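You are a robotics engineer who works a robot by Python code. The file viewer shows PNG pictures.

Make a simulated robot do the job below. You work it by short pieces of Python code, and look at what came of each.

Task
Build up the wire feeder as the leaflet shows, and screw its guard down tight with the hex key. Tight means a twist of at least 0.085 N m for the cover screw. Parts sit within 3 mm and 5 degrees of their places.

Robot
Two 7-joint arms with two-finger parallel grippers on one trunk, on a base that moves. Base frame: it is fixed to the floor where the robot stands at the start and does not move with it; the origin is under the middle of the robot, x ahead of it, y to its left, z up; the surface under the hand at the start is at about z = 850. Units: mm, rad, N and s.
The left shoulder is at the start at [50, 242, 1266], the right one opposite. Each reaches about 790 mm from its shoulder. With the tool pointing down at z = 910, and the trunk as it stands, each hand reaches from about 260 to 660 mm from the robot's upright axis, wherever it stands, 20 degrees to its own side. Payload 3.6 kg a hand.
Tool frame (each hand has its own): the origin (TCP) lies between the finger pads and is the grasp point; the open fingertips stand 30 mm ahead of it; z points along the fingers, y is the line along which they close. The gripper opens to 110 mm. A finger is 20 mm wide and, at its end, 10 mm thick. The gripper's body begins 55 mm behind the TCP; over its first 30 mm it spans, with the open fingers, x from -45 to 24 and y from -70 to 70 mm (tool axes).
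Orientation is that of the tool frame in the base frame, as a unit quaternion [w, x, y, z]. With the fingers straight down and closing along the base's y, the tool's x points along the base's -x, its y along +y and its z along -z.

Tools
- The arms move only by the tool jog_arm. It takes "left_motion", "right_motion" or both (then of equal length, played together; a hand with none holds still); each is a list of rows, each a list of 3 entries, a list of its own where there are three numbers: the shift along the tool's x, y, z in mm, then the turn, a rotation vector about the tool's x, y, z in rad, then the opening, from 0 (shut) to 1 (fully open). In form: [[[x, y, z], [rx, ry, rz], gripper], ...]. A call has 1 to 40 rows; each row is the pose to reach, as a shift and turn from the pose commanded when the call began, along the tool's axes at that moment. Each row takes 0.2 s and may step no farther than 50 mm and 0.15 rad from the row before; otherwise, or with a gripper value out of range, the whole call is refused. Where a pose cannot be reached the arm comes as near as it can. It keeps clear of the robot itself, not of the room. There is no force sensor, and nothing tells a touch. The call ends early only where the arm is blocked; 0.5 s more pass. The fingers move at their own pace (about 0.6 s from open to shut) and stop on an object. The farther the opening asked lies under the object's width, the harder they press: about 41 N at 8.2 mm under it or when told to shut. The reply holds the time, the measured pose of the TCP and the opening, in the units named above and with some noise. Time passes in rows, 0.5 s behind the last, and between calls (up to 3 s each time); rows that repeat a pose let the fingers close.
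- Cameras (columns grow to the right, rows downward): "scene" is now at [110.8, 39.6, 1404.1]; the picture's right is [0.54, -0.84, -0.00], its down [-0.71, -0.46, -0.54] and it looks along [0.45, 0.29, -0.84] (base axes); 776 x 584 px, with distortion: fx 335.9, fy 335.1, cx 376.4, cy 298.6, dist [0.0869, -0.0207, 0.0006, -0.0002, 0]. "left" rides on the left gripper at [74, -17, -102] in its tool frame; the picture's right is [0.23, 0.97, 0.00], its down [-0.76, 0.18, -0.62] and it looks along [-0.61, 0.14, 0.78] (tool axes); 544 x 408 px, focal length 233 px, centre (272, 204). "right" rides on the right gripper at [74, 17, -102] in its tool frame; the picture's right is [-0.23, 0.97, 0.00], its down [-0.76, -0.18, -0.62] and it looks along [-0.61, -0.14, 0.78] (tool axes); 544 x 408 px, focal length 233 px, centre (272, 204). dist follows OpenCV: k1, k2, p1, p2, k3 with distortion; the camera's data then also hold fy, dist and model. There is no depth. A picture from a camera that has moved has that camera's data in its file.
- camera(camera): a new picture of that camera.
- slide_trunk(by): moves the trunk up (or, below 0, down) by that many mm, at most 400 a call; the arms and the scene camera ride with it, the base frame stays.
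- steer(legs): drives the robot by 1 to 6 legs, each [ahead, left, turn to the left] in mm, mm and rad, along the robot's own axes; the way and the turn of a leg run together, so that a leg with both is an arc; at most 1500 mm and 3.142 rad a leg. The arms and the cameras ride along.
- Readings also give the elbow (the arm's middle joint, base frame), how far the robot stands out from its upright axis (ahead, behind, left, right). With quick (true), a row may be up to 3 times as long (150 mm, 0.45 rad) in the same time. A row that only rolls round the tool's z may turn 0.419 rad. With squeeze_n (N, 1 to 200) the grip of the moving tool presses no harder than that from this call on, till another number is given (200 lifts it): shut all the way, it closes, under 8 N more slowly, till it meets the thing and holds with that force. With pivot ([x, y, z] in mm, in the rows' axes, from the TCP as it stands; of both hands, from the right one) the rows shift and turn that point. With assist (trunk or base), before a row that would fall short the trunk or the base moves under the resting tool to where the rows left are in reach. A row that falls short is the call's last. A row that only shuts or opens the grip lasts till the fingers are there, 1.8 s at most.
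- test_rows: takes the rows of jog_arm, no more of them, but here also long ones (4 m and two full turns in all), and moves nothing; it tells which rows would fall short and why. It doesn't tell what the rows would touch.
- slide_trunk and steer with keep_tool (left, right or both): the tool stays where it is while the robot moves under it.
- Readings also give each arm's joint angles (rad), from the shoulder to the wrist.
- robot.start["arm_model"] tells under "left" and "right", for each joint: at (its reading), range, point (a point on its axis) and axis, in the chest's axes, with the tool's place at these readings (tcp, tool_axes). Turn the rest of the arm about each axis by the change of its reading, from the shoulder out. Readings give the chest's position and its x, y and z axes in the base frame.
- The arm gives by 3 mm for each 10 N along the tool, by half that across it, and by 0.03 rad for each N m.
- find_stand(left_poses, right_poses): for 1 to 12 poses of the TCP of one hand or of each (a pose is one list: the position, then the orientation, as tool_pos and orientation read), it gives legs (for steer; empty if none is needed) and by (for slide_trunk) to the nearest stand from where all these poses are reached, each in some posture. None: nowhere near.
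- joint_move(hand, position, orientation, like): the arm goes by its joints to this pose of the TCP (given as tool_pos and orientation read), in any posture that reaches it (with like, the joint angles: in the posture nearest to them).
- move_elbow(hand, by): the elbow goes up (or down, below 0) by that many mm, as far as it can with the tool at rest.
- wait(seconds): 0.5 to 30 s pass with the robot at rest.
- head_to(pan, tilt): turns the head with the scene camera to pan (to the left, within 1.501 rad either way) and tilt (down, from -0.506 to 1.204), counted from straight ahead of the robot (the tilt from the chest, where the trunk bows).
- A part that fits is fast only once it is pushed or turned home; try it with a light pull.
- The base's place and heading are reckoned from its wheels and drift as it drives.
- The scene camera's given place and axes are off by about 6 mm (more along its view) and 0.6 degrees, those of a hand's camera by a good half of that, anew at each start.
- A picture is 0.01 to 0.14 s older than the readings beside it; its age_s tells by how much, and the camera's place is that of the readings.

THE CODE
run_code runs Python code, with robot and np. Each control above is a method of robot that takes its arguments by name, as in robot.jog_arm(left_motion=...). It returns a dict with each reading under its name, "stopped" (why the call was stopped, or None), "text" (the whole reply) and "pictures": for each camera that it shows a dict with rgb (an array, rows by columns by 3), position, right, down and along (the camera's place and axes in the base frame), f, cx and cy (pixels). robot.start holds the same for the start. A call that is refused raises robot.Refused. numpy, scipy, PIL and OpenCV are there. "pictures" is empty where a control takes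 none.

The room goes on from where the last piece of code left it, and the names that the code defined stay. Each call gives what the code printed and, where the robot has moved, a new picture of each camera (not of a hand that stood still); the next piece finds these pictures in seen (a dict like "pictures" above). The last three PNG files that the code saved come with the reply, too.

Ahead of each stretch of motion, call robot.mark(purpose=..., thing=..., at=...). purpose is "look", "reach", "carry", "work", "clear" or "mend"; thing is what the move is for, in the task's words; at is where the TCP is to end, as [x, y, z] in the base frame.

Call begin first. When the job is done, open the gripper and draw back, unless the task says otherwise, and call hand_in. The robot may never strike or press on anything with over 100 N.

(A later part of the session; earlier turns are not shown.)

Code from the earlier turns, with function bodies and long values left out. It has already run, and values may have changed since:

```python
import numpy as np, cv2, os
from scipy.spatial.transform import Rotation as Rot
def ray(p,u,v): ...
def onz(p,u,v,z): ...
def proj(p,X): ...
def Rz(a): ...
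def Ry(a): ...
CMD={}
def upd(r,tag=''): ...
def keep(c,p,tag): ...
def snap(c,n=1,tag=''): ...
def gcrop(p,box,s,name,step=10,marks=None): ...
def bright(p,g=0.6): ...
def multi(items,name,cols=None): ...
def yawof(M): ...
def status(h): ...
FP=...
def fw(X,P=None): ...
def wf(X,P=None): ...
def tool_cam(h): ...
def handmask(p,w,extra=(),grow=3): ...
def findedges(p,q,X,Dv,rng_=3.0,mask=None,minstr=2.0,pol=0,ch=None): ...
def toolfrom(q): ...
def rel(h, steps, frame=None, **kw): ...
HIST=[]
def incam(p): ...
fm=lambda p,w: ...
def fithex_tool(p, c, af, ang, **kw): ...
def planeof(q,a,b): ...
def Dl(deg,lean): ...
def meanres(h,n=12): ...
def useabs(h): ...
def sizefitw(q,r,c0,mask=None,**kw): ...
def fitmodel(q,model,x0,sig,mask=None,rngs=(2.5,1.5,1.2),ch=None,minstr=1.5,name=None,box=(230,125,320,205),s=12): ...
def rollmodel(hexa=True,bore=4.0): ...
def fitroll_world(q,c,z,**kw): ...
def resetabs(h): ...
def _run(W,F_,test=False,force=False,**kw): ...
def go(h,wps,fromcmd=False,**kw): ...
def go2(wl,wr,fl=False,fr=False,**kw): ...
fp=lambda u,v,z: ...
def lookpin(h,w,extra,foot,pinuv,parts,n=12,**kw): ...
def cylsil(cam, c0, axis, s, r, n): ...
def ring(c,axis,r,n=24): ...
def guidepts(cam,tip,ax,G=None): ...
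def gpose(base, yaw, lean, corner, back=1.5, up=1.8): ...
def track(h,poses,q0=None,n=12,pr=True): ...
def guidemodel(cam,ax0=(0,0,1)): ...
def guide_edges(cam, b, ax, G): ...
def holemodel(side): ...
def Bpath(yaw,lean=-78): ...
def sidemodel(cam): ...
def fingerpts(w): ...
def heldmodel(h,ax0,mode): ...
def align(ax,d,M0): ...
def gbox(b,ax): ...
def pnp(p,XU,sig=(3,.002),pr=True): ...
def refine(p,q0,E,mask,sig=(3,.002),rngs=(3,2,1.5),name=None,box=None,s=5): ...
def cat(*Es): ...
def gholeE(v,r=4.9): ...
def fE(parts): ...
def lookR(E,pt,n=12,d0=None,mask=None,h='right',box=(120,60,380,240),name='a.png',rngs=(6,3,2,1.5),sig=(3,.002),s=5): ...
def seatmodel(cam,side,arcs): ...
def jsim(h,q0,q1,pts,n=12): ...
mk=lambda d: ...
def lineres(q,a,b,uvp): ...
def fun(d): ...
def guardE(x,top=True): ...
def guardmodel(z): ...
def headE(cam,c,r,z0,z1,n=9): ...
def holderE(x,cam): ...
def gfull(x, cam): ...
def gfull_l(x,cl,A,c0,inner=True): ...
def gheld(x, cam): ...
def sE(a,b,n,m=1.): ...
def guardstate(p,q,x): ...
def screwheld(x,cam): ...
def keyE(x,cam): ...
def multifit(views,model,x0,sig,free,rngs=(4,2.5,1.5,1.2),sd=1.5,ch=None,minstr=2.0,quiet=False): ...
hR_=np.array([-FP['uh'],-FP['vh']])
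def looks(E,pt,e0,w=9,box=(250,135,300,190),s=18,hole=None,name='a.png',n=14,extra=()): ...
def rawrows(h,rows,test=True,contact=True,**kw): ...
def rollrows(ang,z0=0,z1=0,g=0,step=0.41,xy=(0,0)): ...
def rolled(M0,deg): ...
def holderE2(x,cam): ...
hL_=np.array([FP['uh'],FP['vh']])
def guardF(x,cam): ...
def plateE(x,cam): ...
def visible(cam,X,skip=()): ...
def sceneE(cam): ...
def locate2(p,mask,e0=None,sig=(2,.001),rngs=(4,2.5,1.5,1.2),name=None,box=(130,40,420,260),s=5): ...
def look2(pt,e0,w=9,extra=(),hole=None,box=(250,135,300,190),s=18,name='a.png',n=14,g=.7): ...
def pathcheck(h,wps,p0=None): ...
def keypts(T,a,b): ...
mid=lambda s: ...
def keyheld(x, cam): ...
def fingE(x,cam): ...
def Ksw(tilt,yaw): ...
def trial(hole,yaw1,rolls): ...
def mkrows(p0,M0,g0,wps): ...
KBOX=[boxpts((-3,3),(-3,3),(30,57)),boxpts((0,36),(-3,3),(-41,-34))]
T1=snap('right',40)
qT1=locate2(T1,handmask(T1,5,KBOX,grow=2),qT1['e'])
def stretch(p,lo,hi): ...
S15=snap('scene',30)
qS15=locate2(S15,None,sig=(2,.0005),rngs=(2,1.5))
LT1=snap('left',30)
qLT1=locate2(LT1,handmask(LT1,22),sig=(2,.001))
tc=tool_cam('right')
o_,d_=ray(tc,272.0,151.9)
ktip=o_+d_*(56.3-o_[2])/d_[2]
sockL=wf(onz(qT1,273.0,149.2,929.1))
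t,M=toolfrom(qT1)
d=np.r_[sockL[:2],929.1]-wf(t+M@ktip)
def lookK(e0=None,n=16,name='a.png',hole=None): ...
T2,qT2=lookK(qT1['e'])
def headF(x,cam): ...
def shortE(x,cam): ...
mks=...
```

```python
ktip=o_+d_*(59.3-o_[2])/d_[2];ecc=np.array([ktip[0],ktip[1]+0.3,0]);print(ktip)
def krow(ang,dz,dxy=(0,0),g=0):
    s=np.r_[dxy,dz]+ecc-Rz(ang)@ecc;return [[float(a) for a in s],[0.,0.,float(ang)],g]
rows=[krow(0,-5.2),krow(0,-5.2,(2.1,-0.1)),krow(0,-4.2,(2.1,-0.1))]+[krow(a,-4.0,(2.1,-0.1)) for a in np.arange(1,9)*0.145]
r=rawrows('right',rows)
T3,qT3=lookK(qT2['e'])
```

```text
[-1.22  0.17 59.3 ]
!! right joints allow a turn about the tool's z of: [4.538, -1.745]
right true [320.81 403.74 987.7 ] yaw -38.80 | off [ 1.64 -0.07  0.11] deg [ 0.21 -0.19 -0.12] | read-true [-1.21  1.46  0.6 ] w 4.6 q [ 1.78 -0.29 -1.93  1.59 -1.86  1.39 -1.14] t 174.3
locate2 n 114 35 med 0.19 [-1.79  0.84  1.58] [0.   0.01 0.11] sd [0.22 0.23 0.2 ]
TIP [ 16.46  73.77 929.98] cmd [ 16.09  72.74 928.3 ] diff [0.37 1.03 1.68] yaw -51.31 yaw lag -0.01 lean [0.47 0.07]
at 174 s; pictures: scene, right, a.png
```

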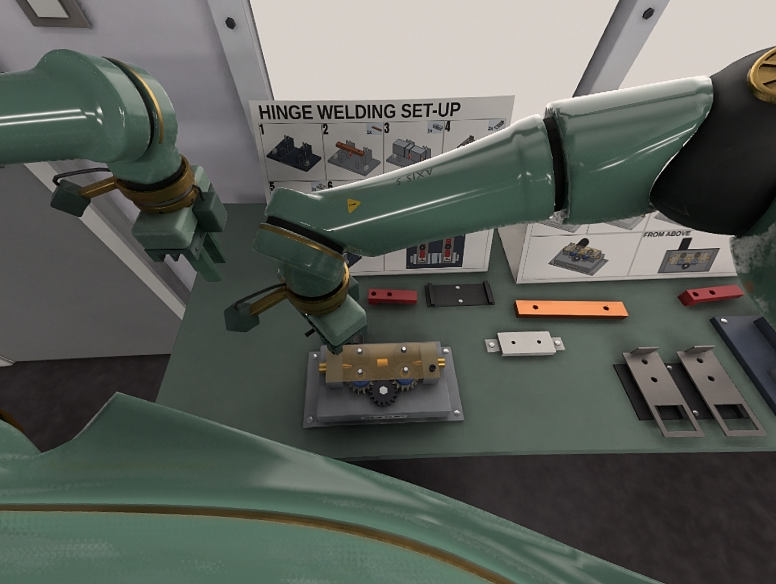

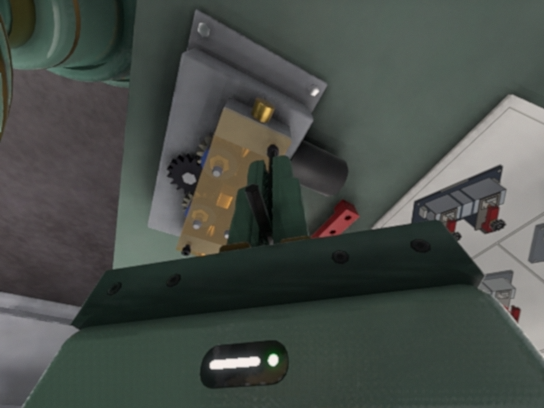

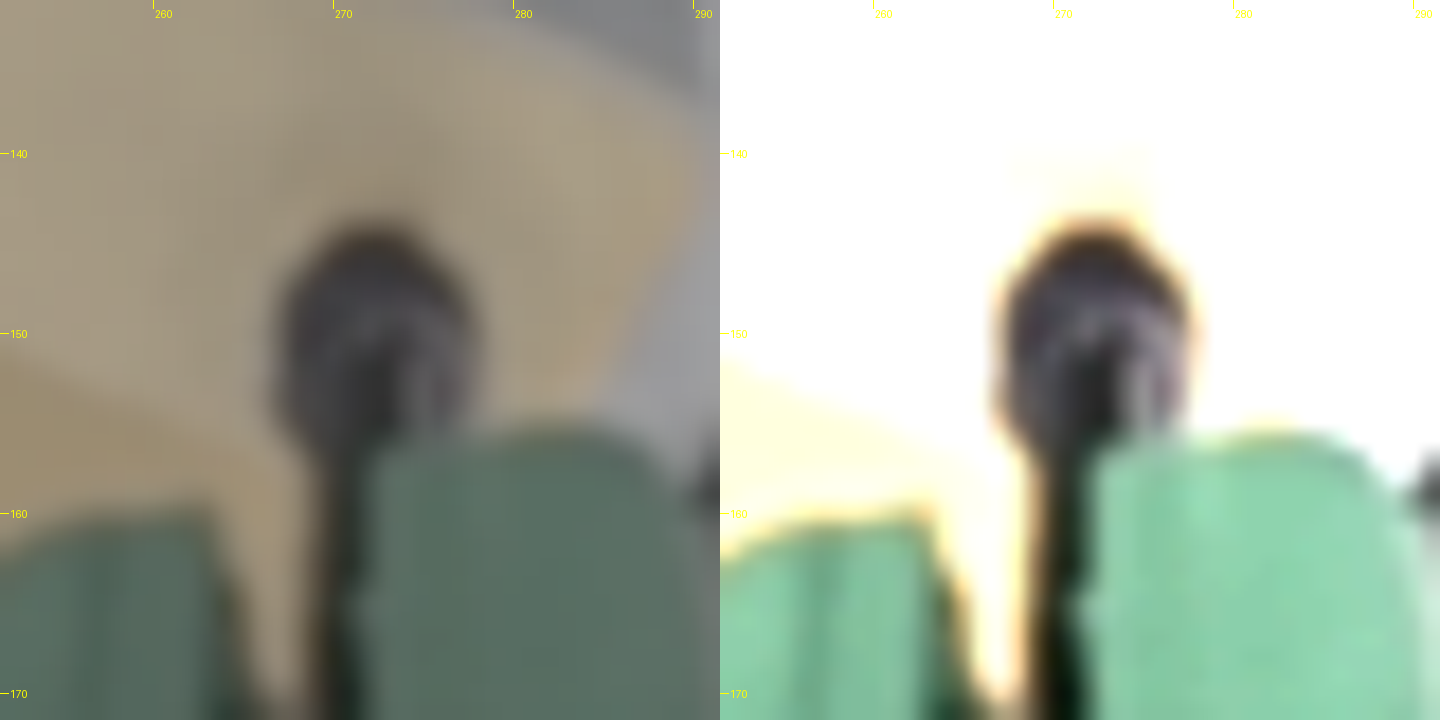

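```python
def toolxy(d): return (CMD['right'][1].T@Rz(FP['a'])@np.r_[d,0])[:2]
dxy=toolxy([0.5,0.55]);angs=np.r_[0.15,0.3,0.5,0.8,np.linspace(1.15,3.95,8)]
rows=[krow(a,min(2.2,0.8*(i+1)),dxy) for i,a in enumerate(angs)]
r=rawrows('right',rows)
T4,qT4=lookK(None)
```

```text
!! right joints allow a turn about the tool's z of: [0.698, -5.76]
right true [321.87 402.84 987.38] yaw 94.78 | off [ 0.51 -0.05  1.98] deg [ 0.24  0.21 -0.23] | read-true [-0.37  1.06 -0.68] w 4.6 q [ 1.37 -0.21 -1.6   1.58 -2.48  1.95  2.52] t 177.1
locate2 n 78 30 med 0.18 [-0.38 -1.08  0.07] [-0.03 -0.05  0.08] sd [0.19 0.19 0.21]
TIP [ 16.9   72.53 928.12] cmd [ 17.14  73.44 926.1 ] diff [-0.24 -0.91  2.02] yaw 82.23 yaw lag -0.15 lean [0.14 0.15]
at 177 s; pictures: scene, right, a.png
```

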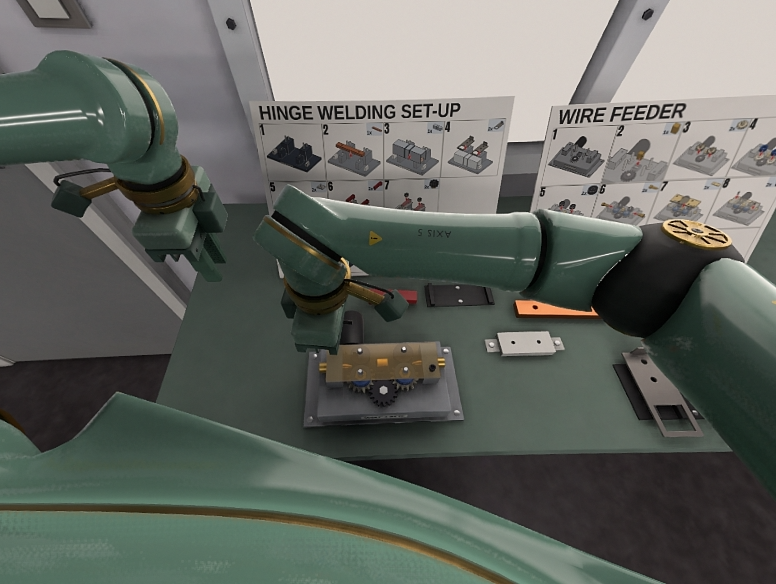

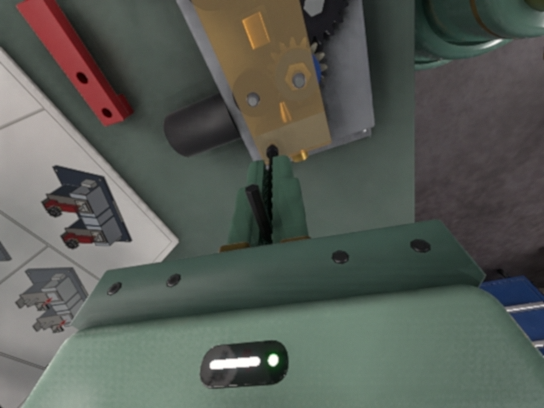

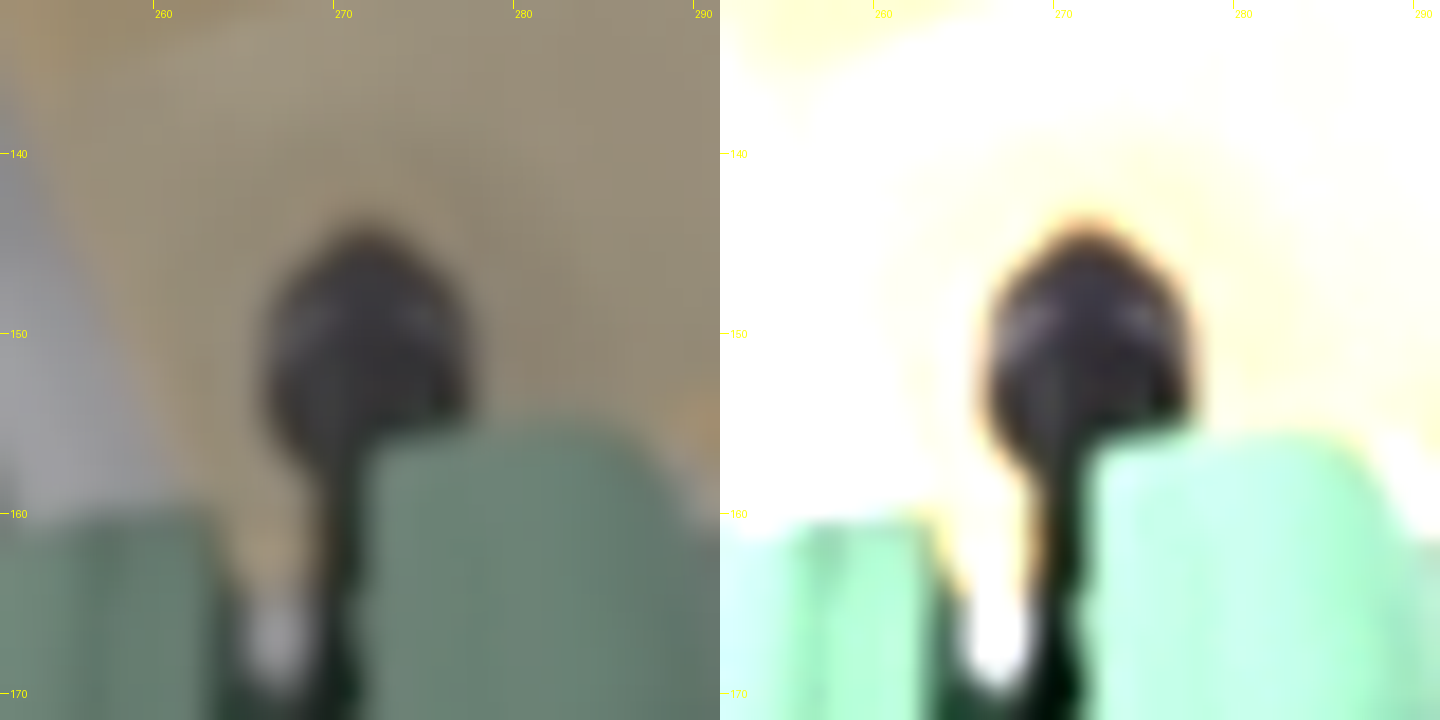

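```python
LT2=snap('left',30);qLT2=locate2(LT2,handmask(LT2,22),sig=(2,.001))
def lmarks(q): return proj(q,np.r_[ring(fw([*hL_,920]),[0,0,1],2.5,10)[0],[fw([*hL_,z]) for z in (922,924,926)]])
multi([(bright(LT1,.7),(160,212,190,235),28,lmarks(qLT1)),(bright(LT2,.7),(160,212,190,235),28,lmarks(qLT2))],'a.png')
```

```text
locate2 n 36 15 med 0.15 [-0.6  -0.99 -0.17] [-0.01  0.01  0.02] sd [0.47 0.68 0.77]
at 177 s; pictures: a.png
```

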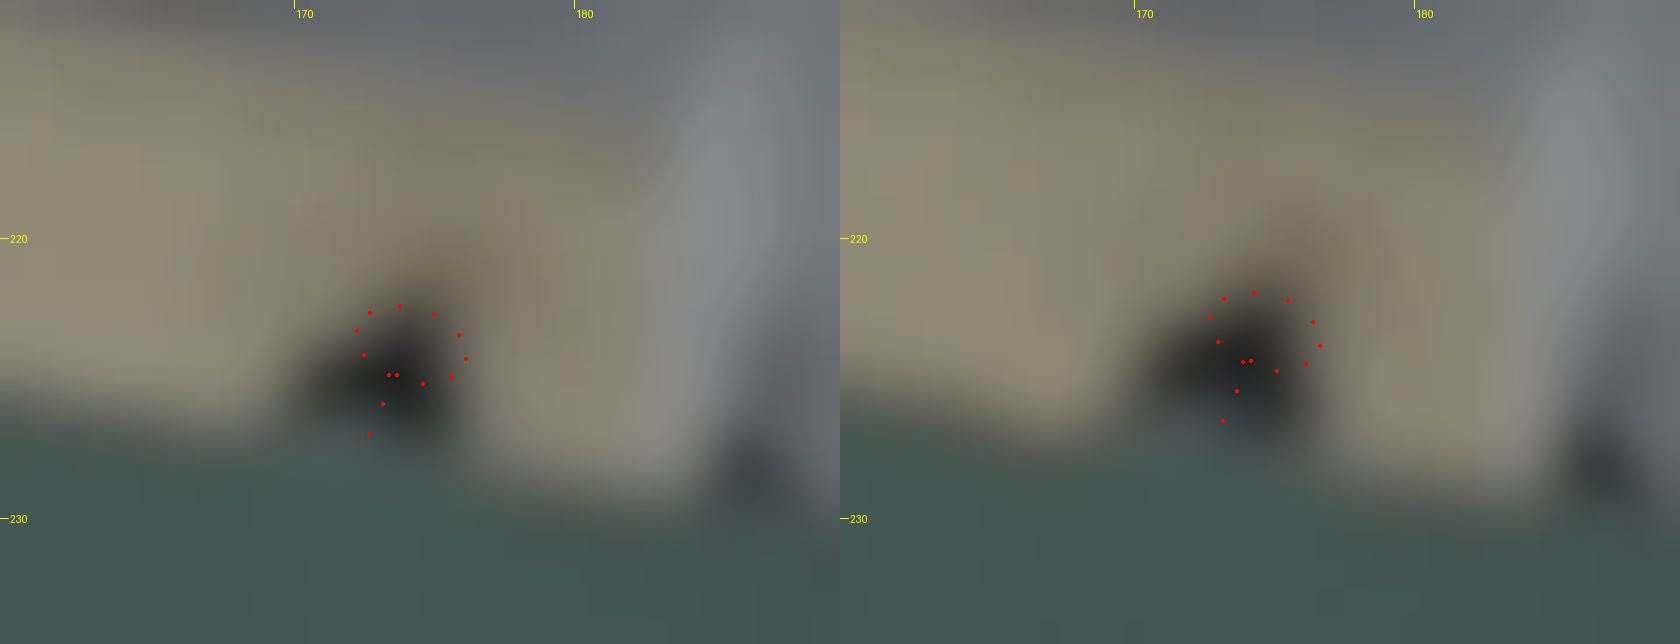

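```python
YAW=-277.9   # commanded yaw, unwrapped
def kcmd():
    return wf(CMD['right'][0]+CMD['right'][1]@ktip)
def kmove(steps,**kw):
    # steps: (yaw unwrapped deg, tip u, v, z, rows); pure rolls about the key's tip
    global YAW
    p0,M0=CMD['right'];c0=kcmd();rows=[];ya,pa=YAW,c0
    for y,u_,v_,z_,n in steps:
        pb=np.array([u_,v_,z_],float);n=n or max(1,int(np.ceil(abs(y-ya)/23.6)))
        for i in range(1,n+1):
            yy=ya+(y-ya)*i/n;pp=pa+(pb-pa)*i/n;ang=np.radians(YAW-yy);s=M0.T@Rz(FP['a'])@(pp-c0)+ktip-Rz(ang)@ktip
            rows.append([[float(a) for a in s],[0.,0.,float(ang)],0])
        ya,pa=y,pb
    r=rawrows('right',rows,**kw);YAW=ya;return r
ktip_=ktip.copy();print(kcmd(),yawof(CMD['right'][1])-np.degrees(FP['a']))
sx,sy=16.9,73.1
kmove([(-312,sx,sy,926.0,2),(-309,sx,sy,928.5,1),(-309,sx,sy,933,1),(51-3,sx,sy,933,0)])
T5,qT5=lookK(None)
```

```text
[ 17.14  73.44 926.1 ] 82.38439210262123
!! right joints allow a turn about the tool's z of: [6.283, 0.0]
right true [321.35 404.86 992.4 ] yaw 60.76 | off [0.86 2.31 0.11] deg [ 0.15  0.16 -0.15] | read-true [-0.55  1.14  0.5 ] w 4.6 q [ 1.87 -0.31 -1.97  1.59 -1.73  1.31 -2.87] t 181.6
locate2 n 118 41 med 0.15 [-1.69 -2.11  0.32] [-0.03 -0.05  0.03] sd [0.18 0.19 0.16]
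TIP [ 16.1   73.58 933.44] cmd [ 16.9  73.1 933. ] diff [-0.8   0.48  0.44] yaw 48.17 yaw lag -0.12 lean [0.17 0.04]
at 182 s; pictures: scene, right, a.png
```

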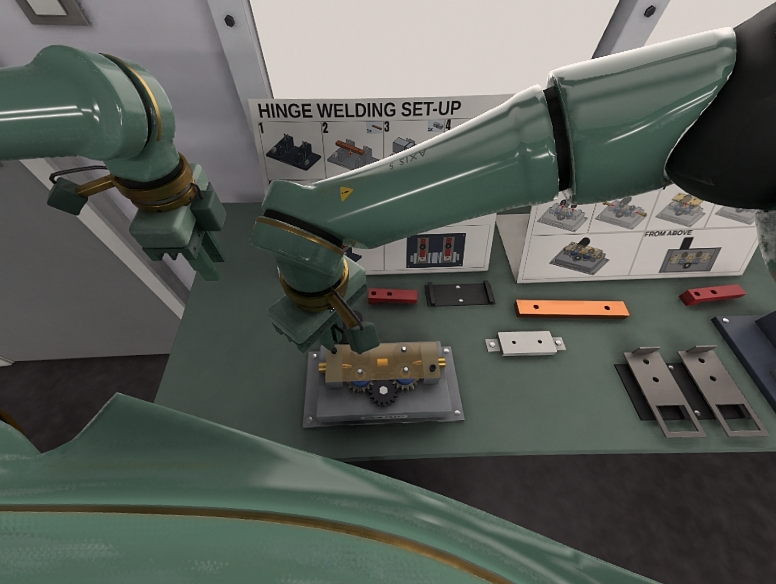

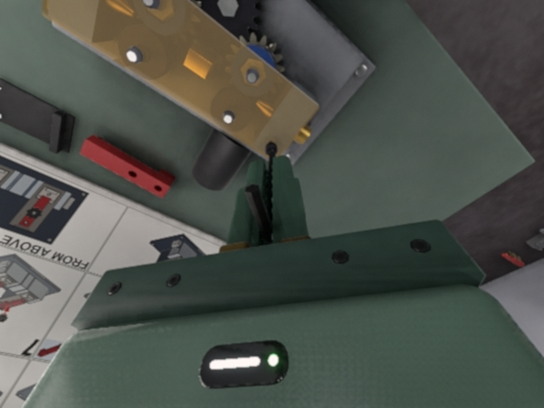

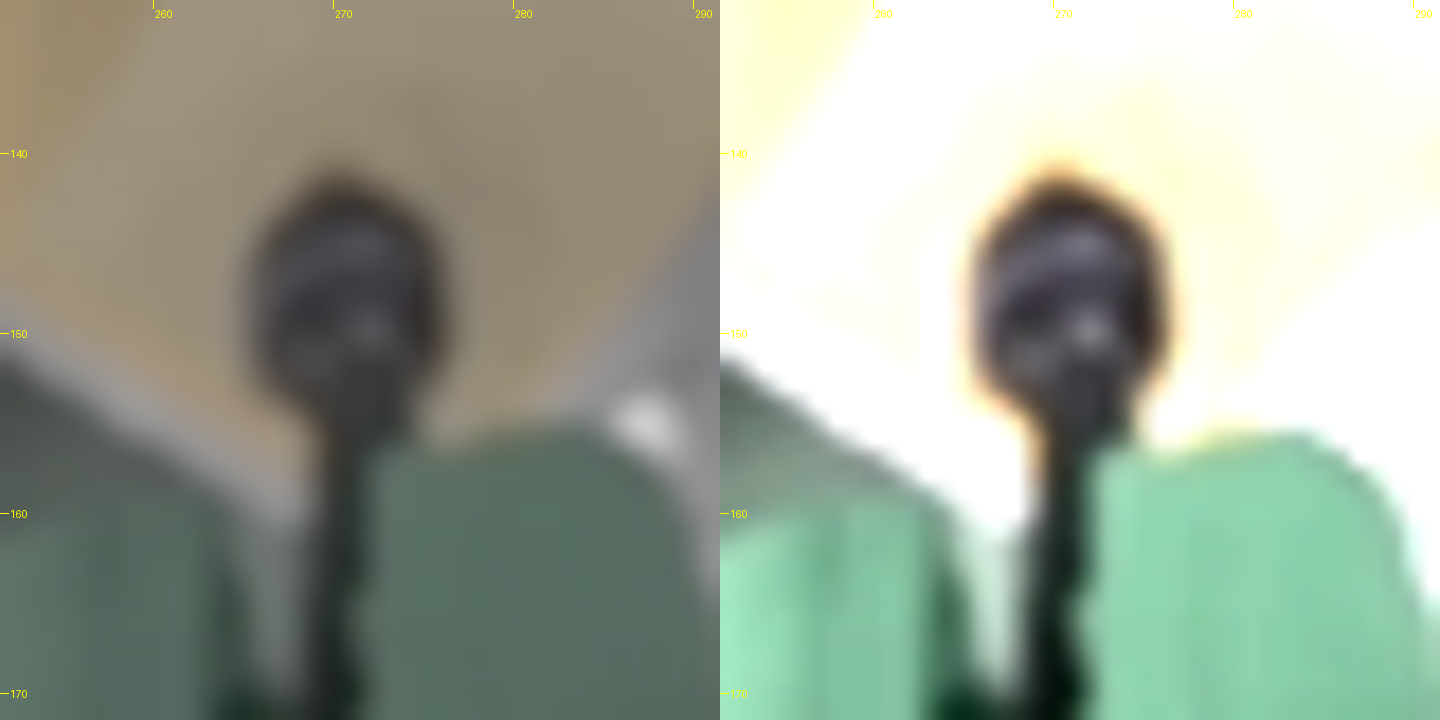

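```python
import inspect
print(YAW, kcmd())
```

```text
48 [ 16.9  73.1 933. ]
at 182 s; pictures: none, as the robot has not moved
```

```python
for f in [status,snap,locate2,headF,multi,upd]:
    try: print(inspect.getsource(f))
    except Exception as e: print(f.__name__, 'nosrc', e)
p,q=lookK()
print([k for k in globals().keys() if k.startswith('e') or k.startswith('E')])
```

```text
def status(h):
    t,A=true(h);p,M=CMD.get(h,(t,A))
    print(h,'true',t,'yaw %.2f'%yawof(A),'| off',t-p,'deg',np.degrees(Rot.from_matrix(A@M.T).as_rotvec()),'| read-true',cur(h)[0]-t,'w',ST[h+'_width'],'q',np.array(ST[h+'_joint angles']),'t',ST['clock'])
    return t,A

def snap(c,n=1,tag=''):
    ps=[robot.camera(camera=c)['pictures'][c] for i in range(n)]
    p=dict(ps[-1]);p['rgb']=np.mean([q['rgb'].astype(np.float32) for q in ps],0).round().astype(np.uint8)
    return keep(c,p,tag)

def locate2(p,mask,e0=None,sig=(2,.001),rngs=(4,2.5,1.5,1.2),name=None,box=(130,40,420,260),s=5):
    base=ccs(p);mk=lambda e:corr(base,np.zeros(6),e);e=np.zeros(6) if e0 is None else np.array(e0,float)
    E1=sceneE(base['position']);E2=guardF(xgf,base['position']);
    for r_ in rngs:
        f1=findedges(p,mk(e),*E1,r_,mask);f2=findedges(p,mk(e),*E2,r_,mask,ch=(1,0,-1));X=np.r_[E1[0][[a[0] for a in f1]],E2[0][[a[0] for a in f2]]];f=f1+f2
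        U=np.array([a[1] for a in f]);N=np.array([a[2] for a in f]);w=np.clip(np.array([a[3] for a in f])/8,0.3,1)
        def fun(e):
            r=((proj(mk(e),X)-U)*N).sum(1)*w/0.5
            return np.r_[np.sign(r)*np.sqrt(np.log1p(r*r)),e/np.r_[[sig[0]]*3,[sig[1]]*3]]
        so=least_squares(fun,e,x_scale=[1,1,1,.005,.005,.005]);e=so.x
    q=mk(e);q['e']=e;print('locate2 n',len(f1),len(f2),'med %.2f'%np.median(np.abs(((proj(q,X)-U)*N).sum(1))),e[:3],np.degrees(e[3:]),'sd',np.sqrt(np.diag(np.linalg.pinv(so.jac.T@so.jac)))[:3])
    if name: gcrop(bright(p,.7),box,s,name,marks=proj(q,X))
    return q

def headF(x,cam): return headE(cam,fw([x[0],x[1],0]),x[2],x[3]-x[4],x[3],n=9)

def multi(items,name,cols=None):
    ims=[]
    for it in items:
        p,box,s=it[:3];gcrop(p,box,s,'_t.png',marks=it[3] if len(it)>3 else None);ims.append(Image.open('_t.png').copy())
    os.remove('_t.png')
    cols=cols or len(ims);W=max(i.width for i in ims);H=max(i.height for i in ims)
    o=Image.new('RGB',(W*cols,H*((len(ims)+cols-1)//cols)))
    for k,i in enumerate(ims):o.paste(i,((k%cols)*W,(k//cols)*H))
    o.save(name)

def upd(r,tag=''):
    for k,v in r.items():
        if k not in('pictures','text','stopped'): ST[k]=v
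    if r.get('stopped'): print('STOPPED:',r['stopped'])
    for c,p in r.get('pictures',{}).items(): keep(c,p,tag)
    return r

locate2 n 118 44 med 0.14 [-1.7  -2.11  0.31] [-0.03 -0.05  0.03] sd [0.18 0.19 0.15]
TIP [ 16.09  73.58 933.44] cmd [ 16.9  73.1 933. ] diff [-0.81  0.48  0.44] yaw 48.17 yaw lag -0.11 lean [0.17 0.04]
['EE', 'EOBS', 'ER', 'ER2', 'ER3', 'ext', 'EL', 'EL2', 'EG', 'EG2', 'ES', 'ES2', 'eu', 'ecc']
at 182 s; pictures: a.png
```

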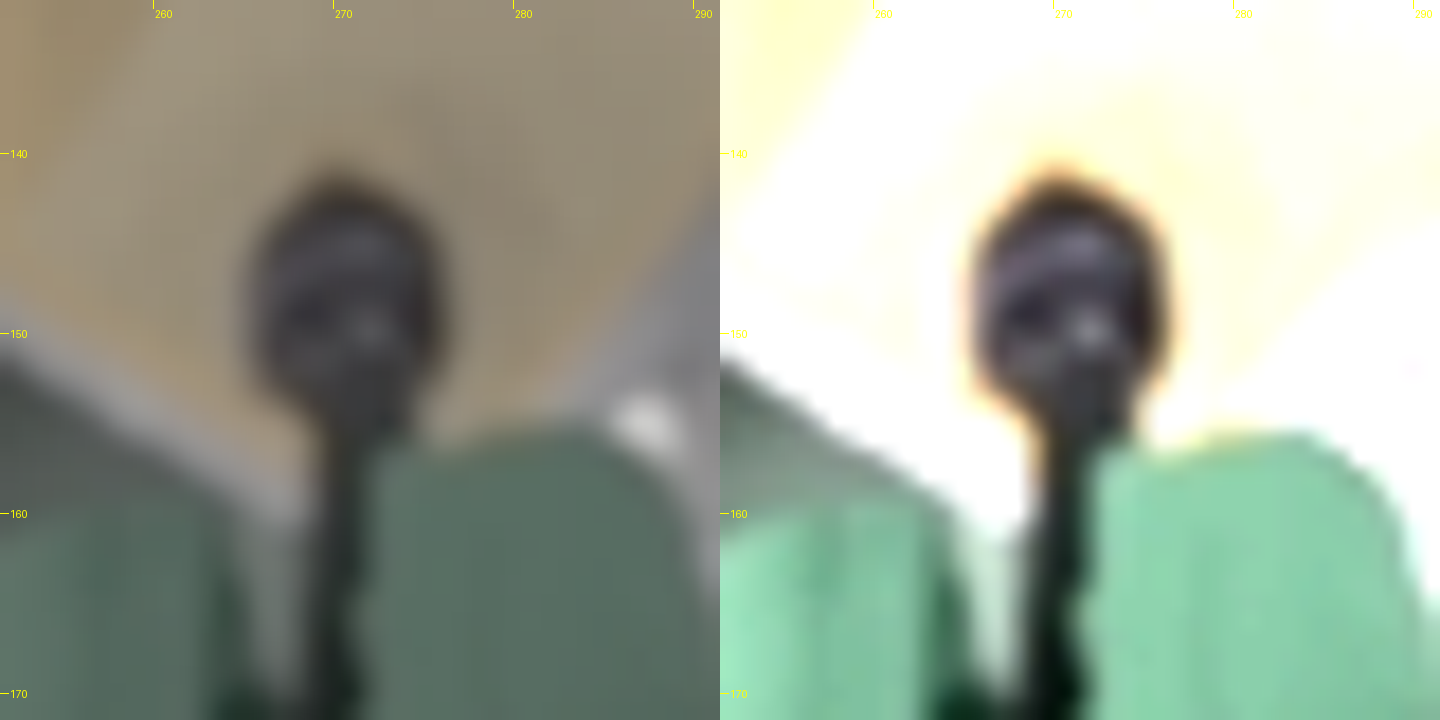

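```python
robot.mark(purpose='work',thing='left cover screw, turned with the hex key',at=[float(a) for a in fw([17.3,72.9,926.2+59.3])])
kmove([(48,17.3,72.85,931.0,1),(48,17.3,72.85,926.2,3)])
p,q=lookK()
```

```text
!! right joints allow a turn about the tool's z of: [6.283, 0.0]
right true [322.54 404.84 988.49] yaw 60.65 | off [1.61 2.44 2.99] deg [ 0.19 -0.01 -0.25] | read-true [-0.64 -1.74  0.71] w 4.6 q [ 1.86 -0.31 -1.98  1.58 -1.74  1.3  -2.87] t 182.5
locate2 n 110 42 med 0.16 [-1.05 -2.61  0.52] [ 0.   -0.03  0.02] sd [0.18 0.18 0.16]
TIP [ 17.94  72.74 929.74] cmd [ 17.3   72.85 926.2 ] diff [ 0.64 -0.11  3.54] yaw 48.05 yaw lag -0.24 lean [0.33 0.08]
at 183 s; pictures: scene, right, a.png
```

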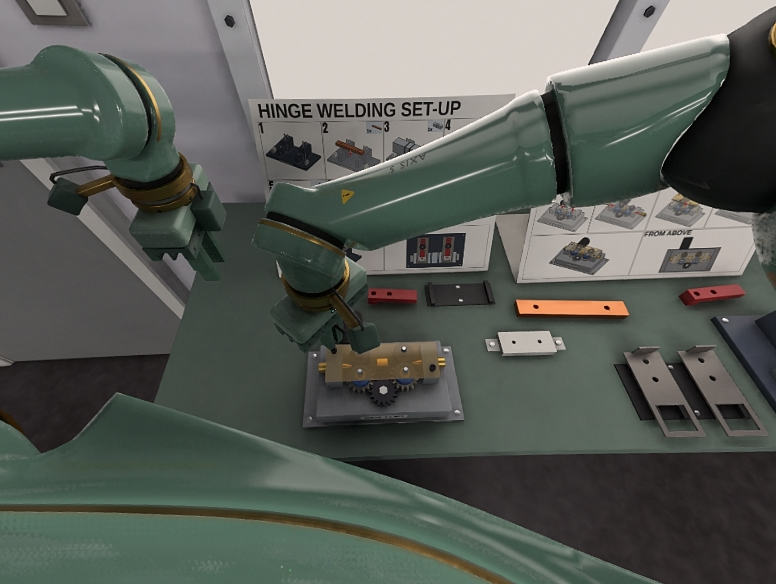

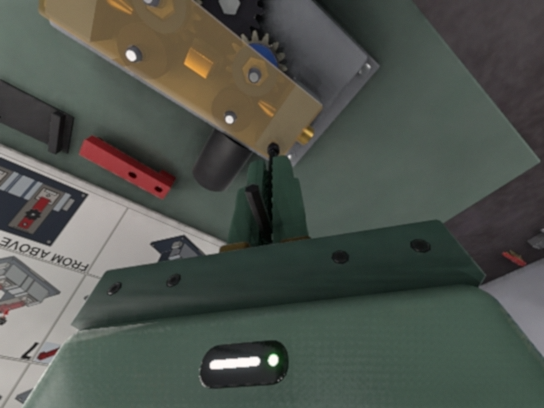

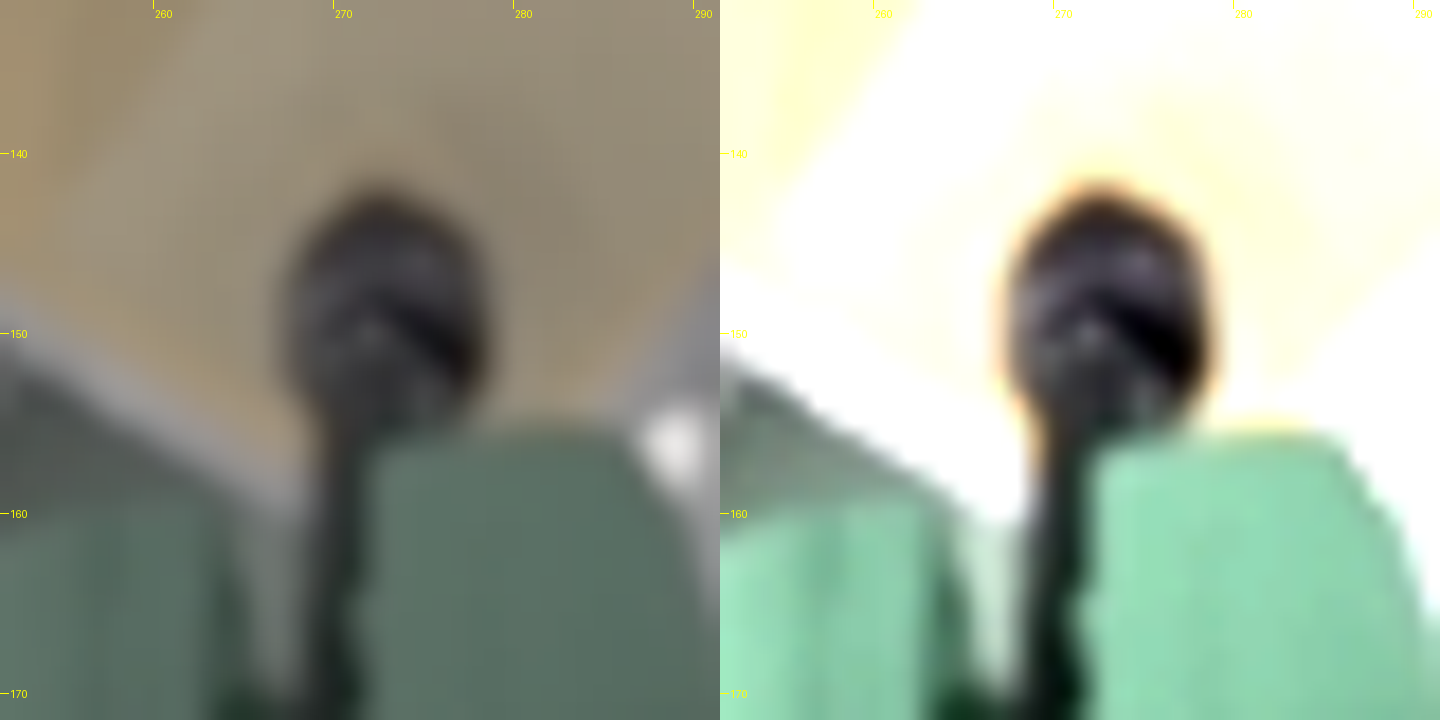

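```python
kmove([(-18,16.8,73.15,926.2,6)])
p,q=lookK()
```

```text
!! right joints allow a turn about the tool's z of: [5.236, -1.222]
right true [320.76 405.07 987.07] yaw -5.44 | off [1.16 1.4  1.58] deg [-0.3   0.08 -0.35] | read-true [ 0.24  0.63 -0.97] w 4.6 q [ 1.81 -0.31 -1.95  1.58 -1.8   1.36 -1.72] t 184.1
locate2 n 174 53 med 0.16 [-1.68 -0.69  1.05] [ 0.   -0.03  0.06] sd [0.19 0.2  0.15]
TIP [ 16.44  73.71 928.87] cmd [ 16.8   73.15 926.2 ] diff [-0.36  0.56  2.67] yaw -18.00 yaw lag -0.28 lean [ 0.14 -0.37]
at 184 s; pictures: scene, right, a.png
```

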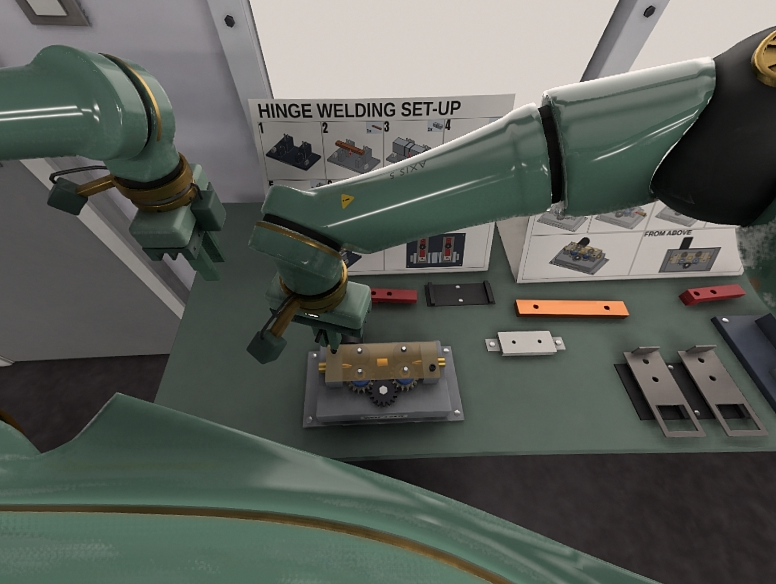

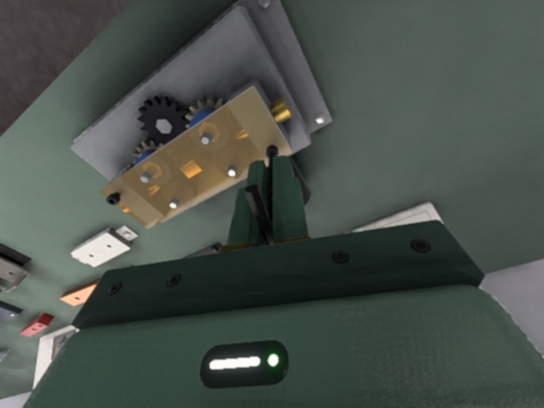

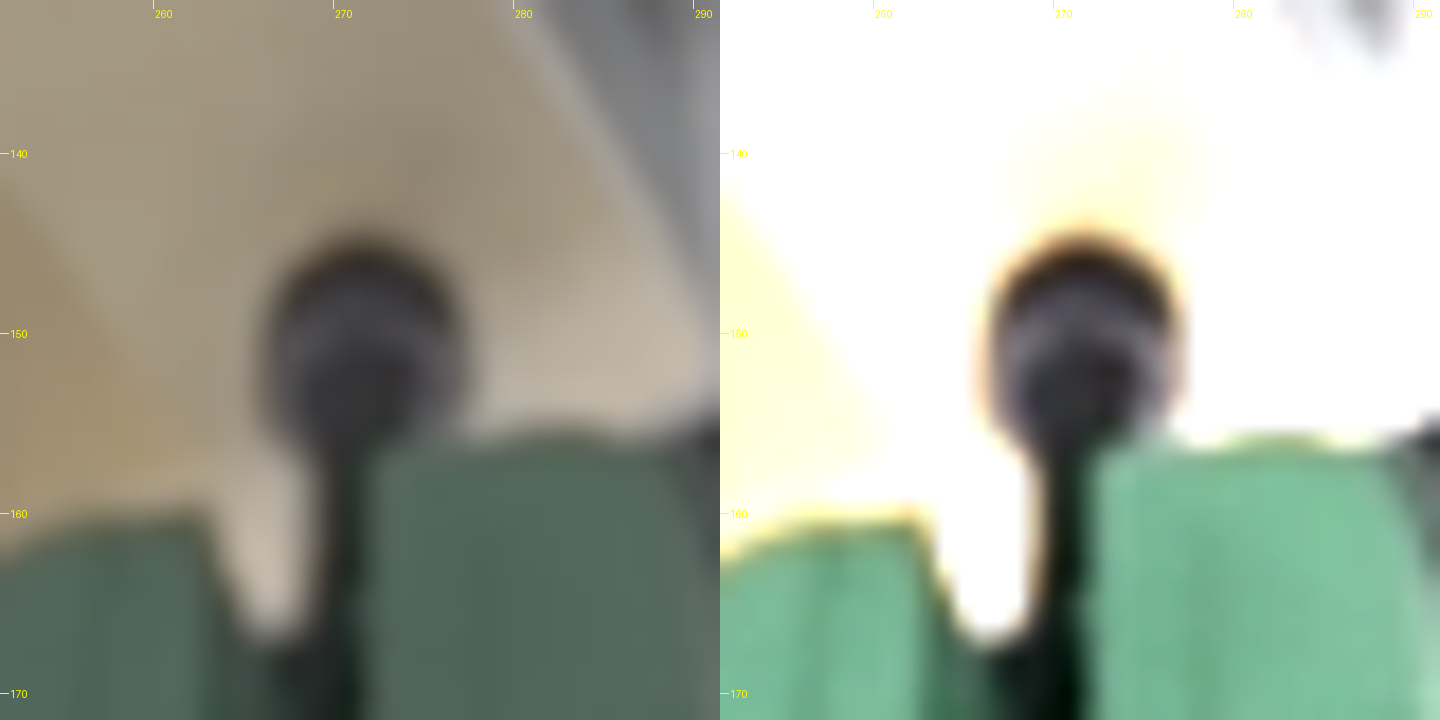

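```python
pl0=snap('left',24)
kmove([(-312,16.9,73.1,925.6,0)])
p,q=lookK()
pl1=snap('left',24)
multi([(bright(pl0,.7),(158,209,188,239),22),(bright(pl1,.7),(158,209,188,239),22)],'b.png')
```

```text
!! right joints allow a turn about the tool's z of: [0.0, -6.283]
right true [321.6  403.11 985.04] yaw 60.66 | off [1.11 0.55 0.14] deg [ 0.06  0.24 -0.25] | read-true [-0.2   0.59 -0.44] w 4.6 q [ 1.29 -0.21 -1.53  1.58 -2.65  2.09  3.02] t 187.2
locate2 n 114 39 med 0.17 [-1.21 -1.17  0.23] [ 0.   -0.04  0.03] sd [0.17 0.18 0.15]
TIP [ 16.51  72.66 926.  ] cmd [ 16.9  73.1 925.6] diff [-0.39 -0.44  0.4 ] yaw 48.07 yaw lag -0.21 lean [0.06 0.01]
at 187 s; pictures: scene, right, a.png, b.png
```

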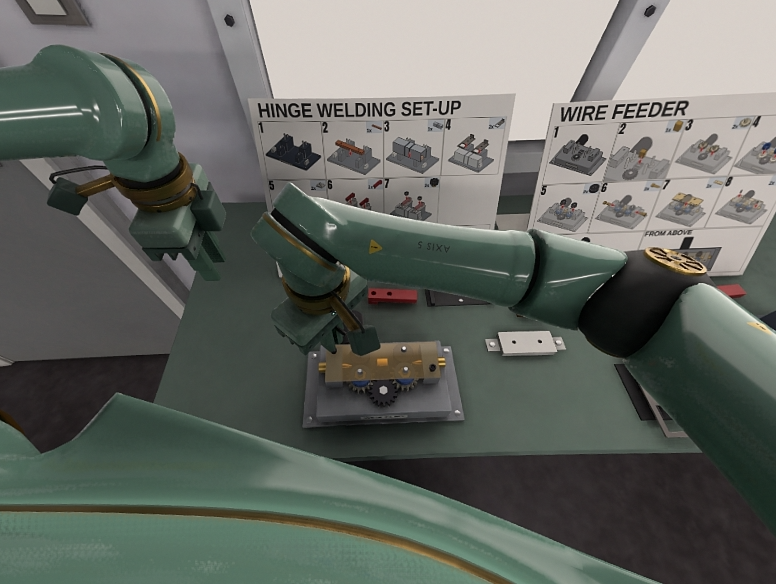

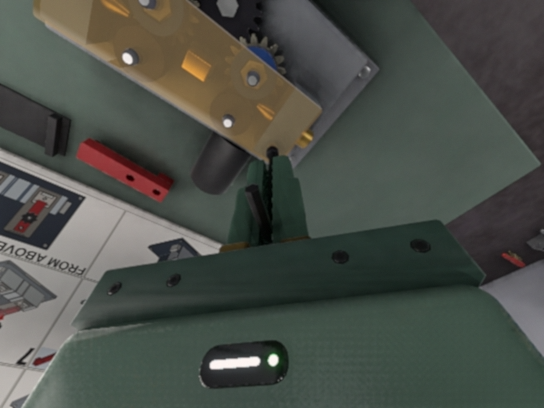

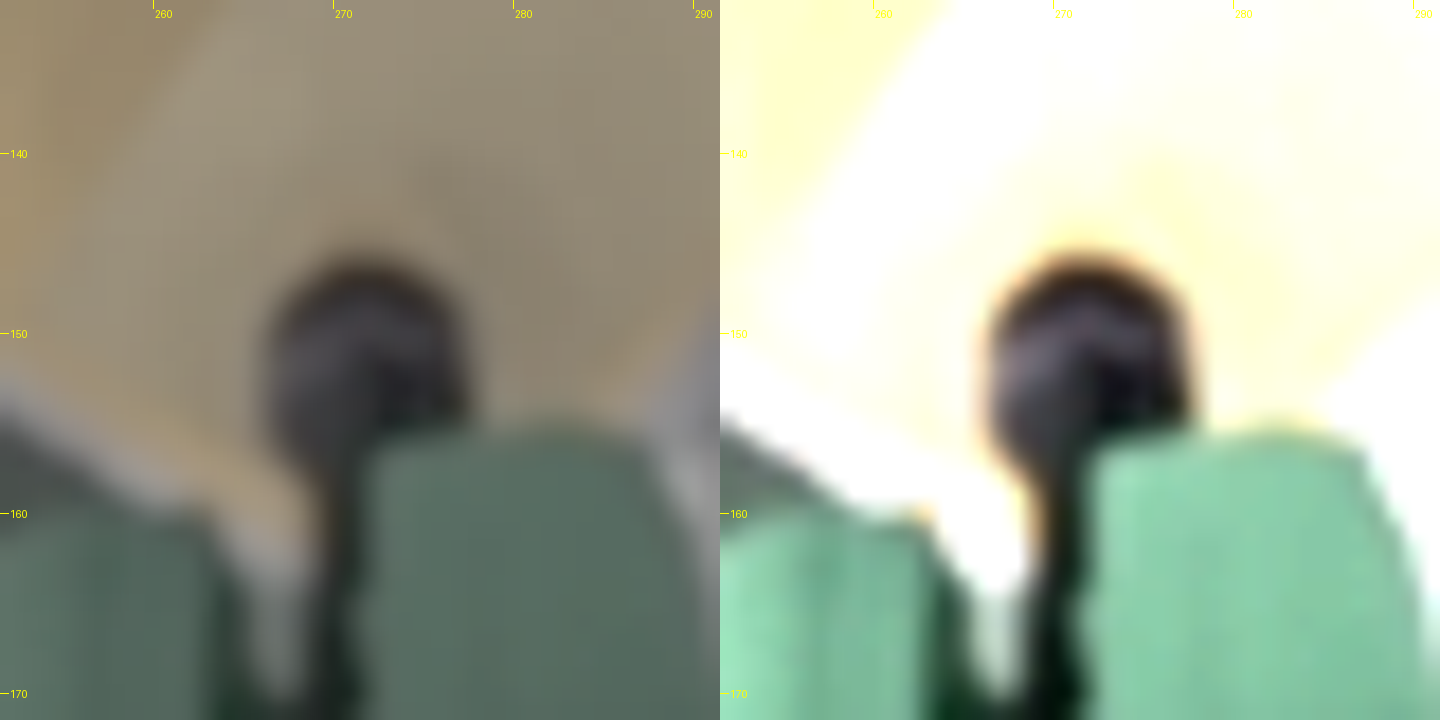

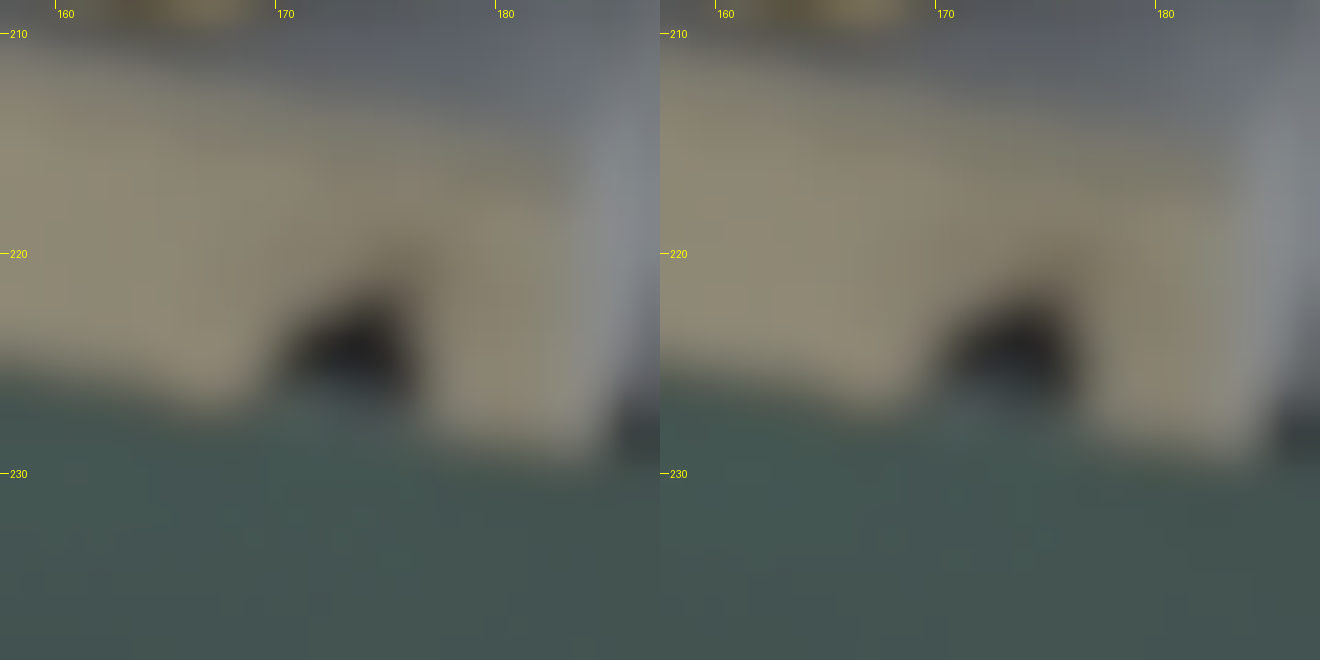

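```python
print(type(HIST), len(HIST))
try:
    print([ (k) for k in list(HIST.keys())[-5:]])
except Exception as e:
    print([ (type(h), h.keys() if hasattr(h,'keys') else len(h)) for h in HIST[-2:]])
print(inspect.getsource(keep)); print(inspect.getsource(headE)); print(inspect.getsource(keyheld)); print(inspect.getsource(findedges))
gcrop(bright(p,.5),(230,140,310,255),10,'a.png')
```

```text
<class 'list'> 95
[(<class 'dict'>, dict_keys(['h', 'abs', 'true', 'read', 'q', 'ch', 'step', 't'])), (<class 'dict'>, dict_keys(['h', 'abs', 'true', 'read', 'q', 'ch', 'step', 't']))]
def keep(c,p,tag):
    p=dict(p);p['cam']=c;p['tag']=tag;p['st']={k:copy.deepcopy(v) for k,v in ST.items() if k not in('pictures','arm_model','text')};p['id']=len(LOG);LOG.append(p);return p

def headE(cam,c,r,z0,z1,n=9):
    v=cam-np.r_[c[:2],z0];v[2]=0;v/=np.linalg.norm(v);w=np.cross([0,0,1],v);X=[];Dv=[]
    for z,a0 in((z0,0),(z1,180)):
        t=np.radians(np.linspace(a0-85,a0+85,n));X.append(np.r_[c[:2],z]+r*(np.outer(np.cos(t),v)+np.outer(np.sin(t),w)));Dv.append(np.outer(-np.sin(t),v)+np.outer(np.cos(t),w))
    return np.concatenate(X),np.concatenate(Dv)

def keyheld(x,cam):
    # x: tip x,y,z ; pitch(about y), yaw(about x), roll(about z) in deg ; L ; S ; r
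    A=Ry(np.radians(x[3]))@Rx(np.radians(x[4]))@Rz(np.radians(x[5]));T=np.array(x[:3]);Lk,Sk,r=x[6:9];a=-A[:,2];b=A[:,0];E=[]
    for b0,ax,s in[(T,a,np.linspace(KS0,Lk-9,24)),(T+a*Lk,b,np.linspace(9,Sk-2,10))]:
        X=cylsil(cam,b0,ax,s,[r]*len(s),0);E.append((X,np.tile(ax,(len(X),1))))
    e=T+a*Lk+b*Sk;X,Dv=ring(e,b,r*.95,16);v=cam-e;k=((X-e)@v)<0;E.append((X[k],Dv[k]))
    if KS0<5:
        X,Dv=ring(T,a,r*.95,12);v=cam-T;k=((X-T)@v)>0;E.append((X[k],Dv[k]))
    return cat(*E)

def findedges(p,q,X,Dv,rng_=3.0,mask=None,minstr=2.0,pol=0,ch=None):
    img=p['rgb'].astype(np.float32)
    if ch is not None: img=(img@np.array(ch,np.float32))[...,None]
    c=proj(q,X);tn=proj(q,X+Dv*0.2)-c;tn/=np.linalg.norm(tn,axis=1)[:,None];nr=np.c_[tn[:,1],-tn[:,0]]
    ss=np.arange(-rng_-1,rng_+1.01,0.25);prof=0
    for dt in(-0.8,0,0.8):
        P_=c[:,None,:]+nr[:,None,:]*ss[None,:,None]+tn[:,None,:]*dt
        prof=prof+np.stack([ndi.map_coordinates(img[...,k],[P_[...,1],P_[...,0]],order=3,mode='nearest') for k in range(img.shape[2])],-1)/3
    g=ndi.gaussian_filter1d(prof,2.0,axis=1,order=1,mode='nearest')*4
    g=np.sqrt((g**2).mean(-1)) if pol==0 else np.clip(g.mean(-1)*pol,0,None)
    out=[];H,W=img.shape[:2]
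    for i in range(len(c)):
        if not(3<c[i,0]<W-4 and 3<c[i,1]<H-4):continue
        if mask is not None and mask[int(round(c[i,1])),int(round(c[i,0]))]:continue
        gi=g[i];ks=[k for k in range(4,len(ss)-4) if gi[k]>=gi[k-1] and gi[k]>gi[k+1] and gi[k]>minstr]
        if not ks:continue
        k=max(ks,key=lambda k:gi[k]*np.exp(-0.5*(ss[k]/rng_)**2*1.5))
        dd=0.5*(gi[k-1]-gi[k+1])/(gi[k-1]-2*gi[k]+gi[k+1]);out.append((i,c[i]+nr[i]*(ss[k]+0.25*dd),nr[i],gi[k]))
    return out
at 187 s; pictures: a.png
```

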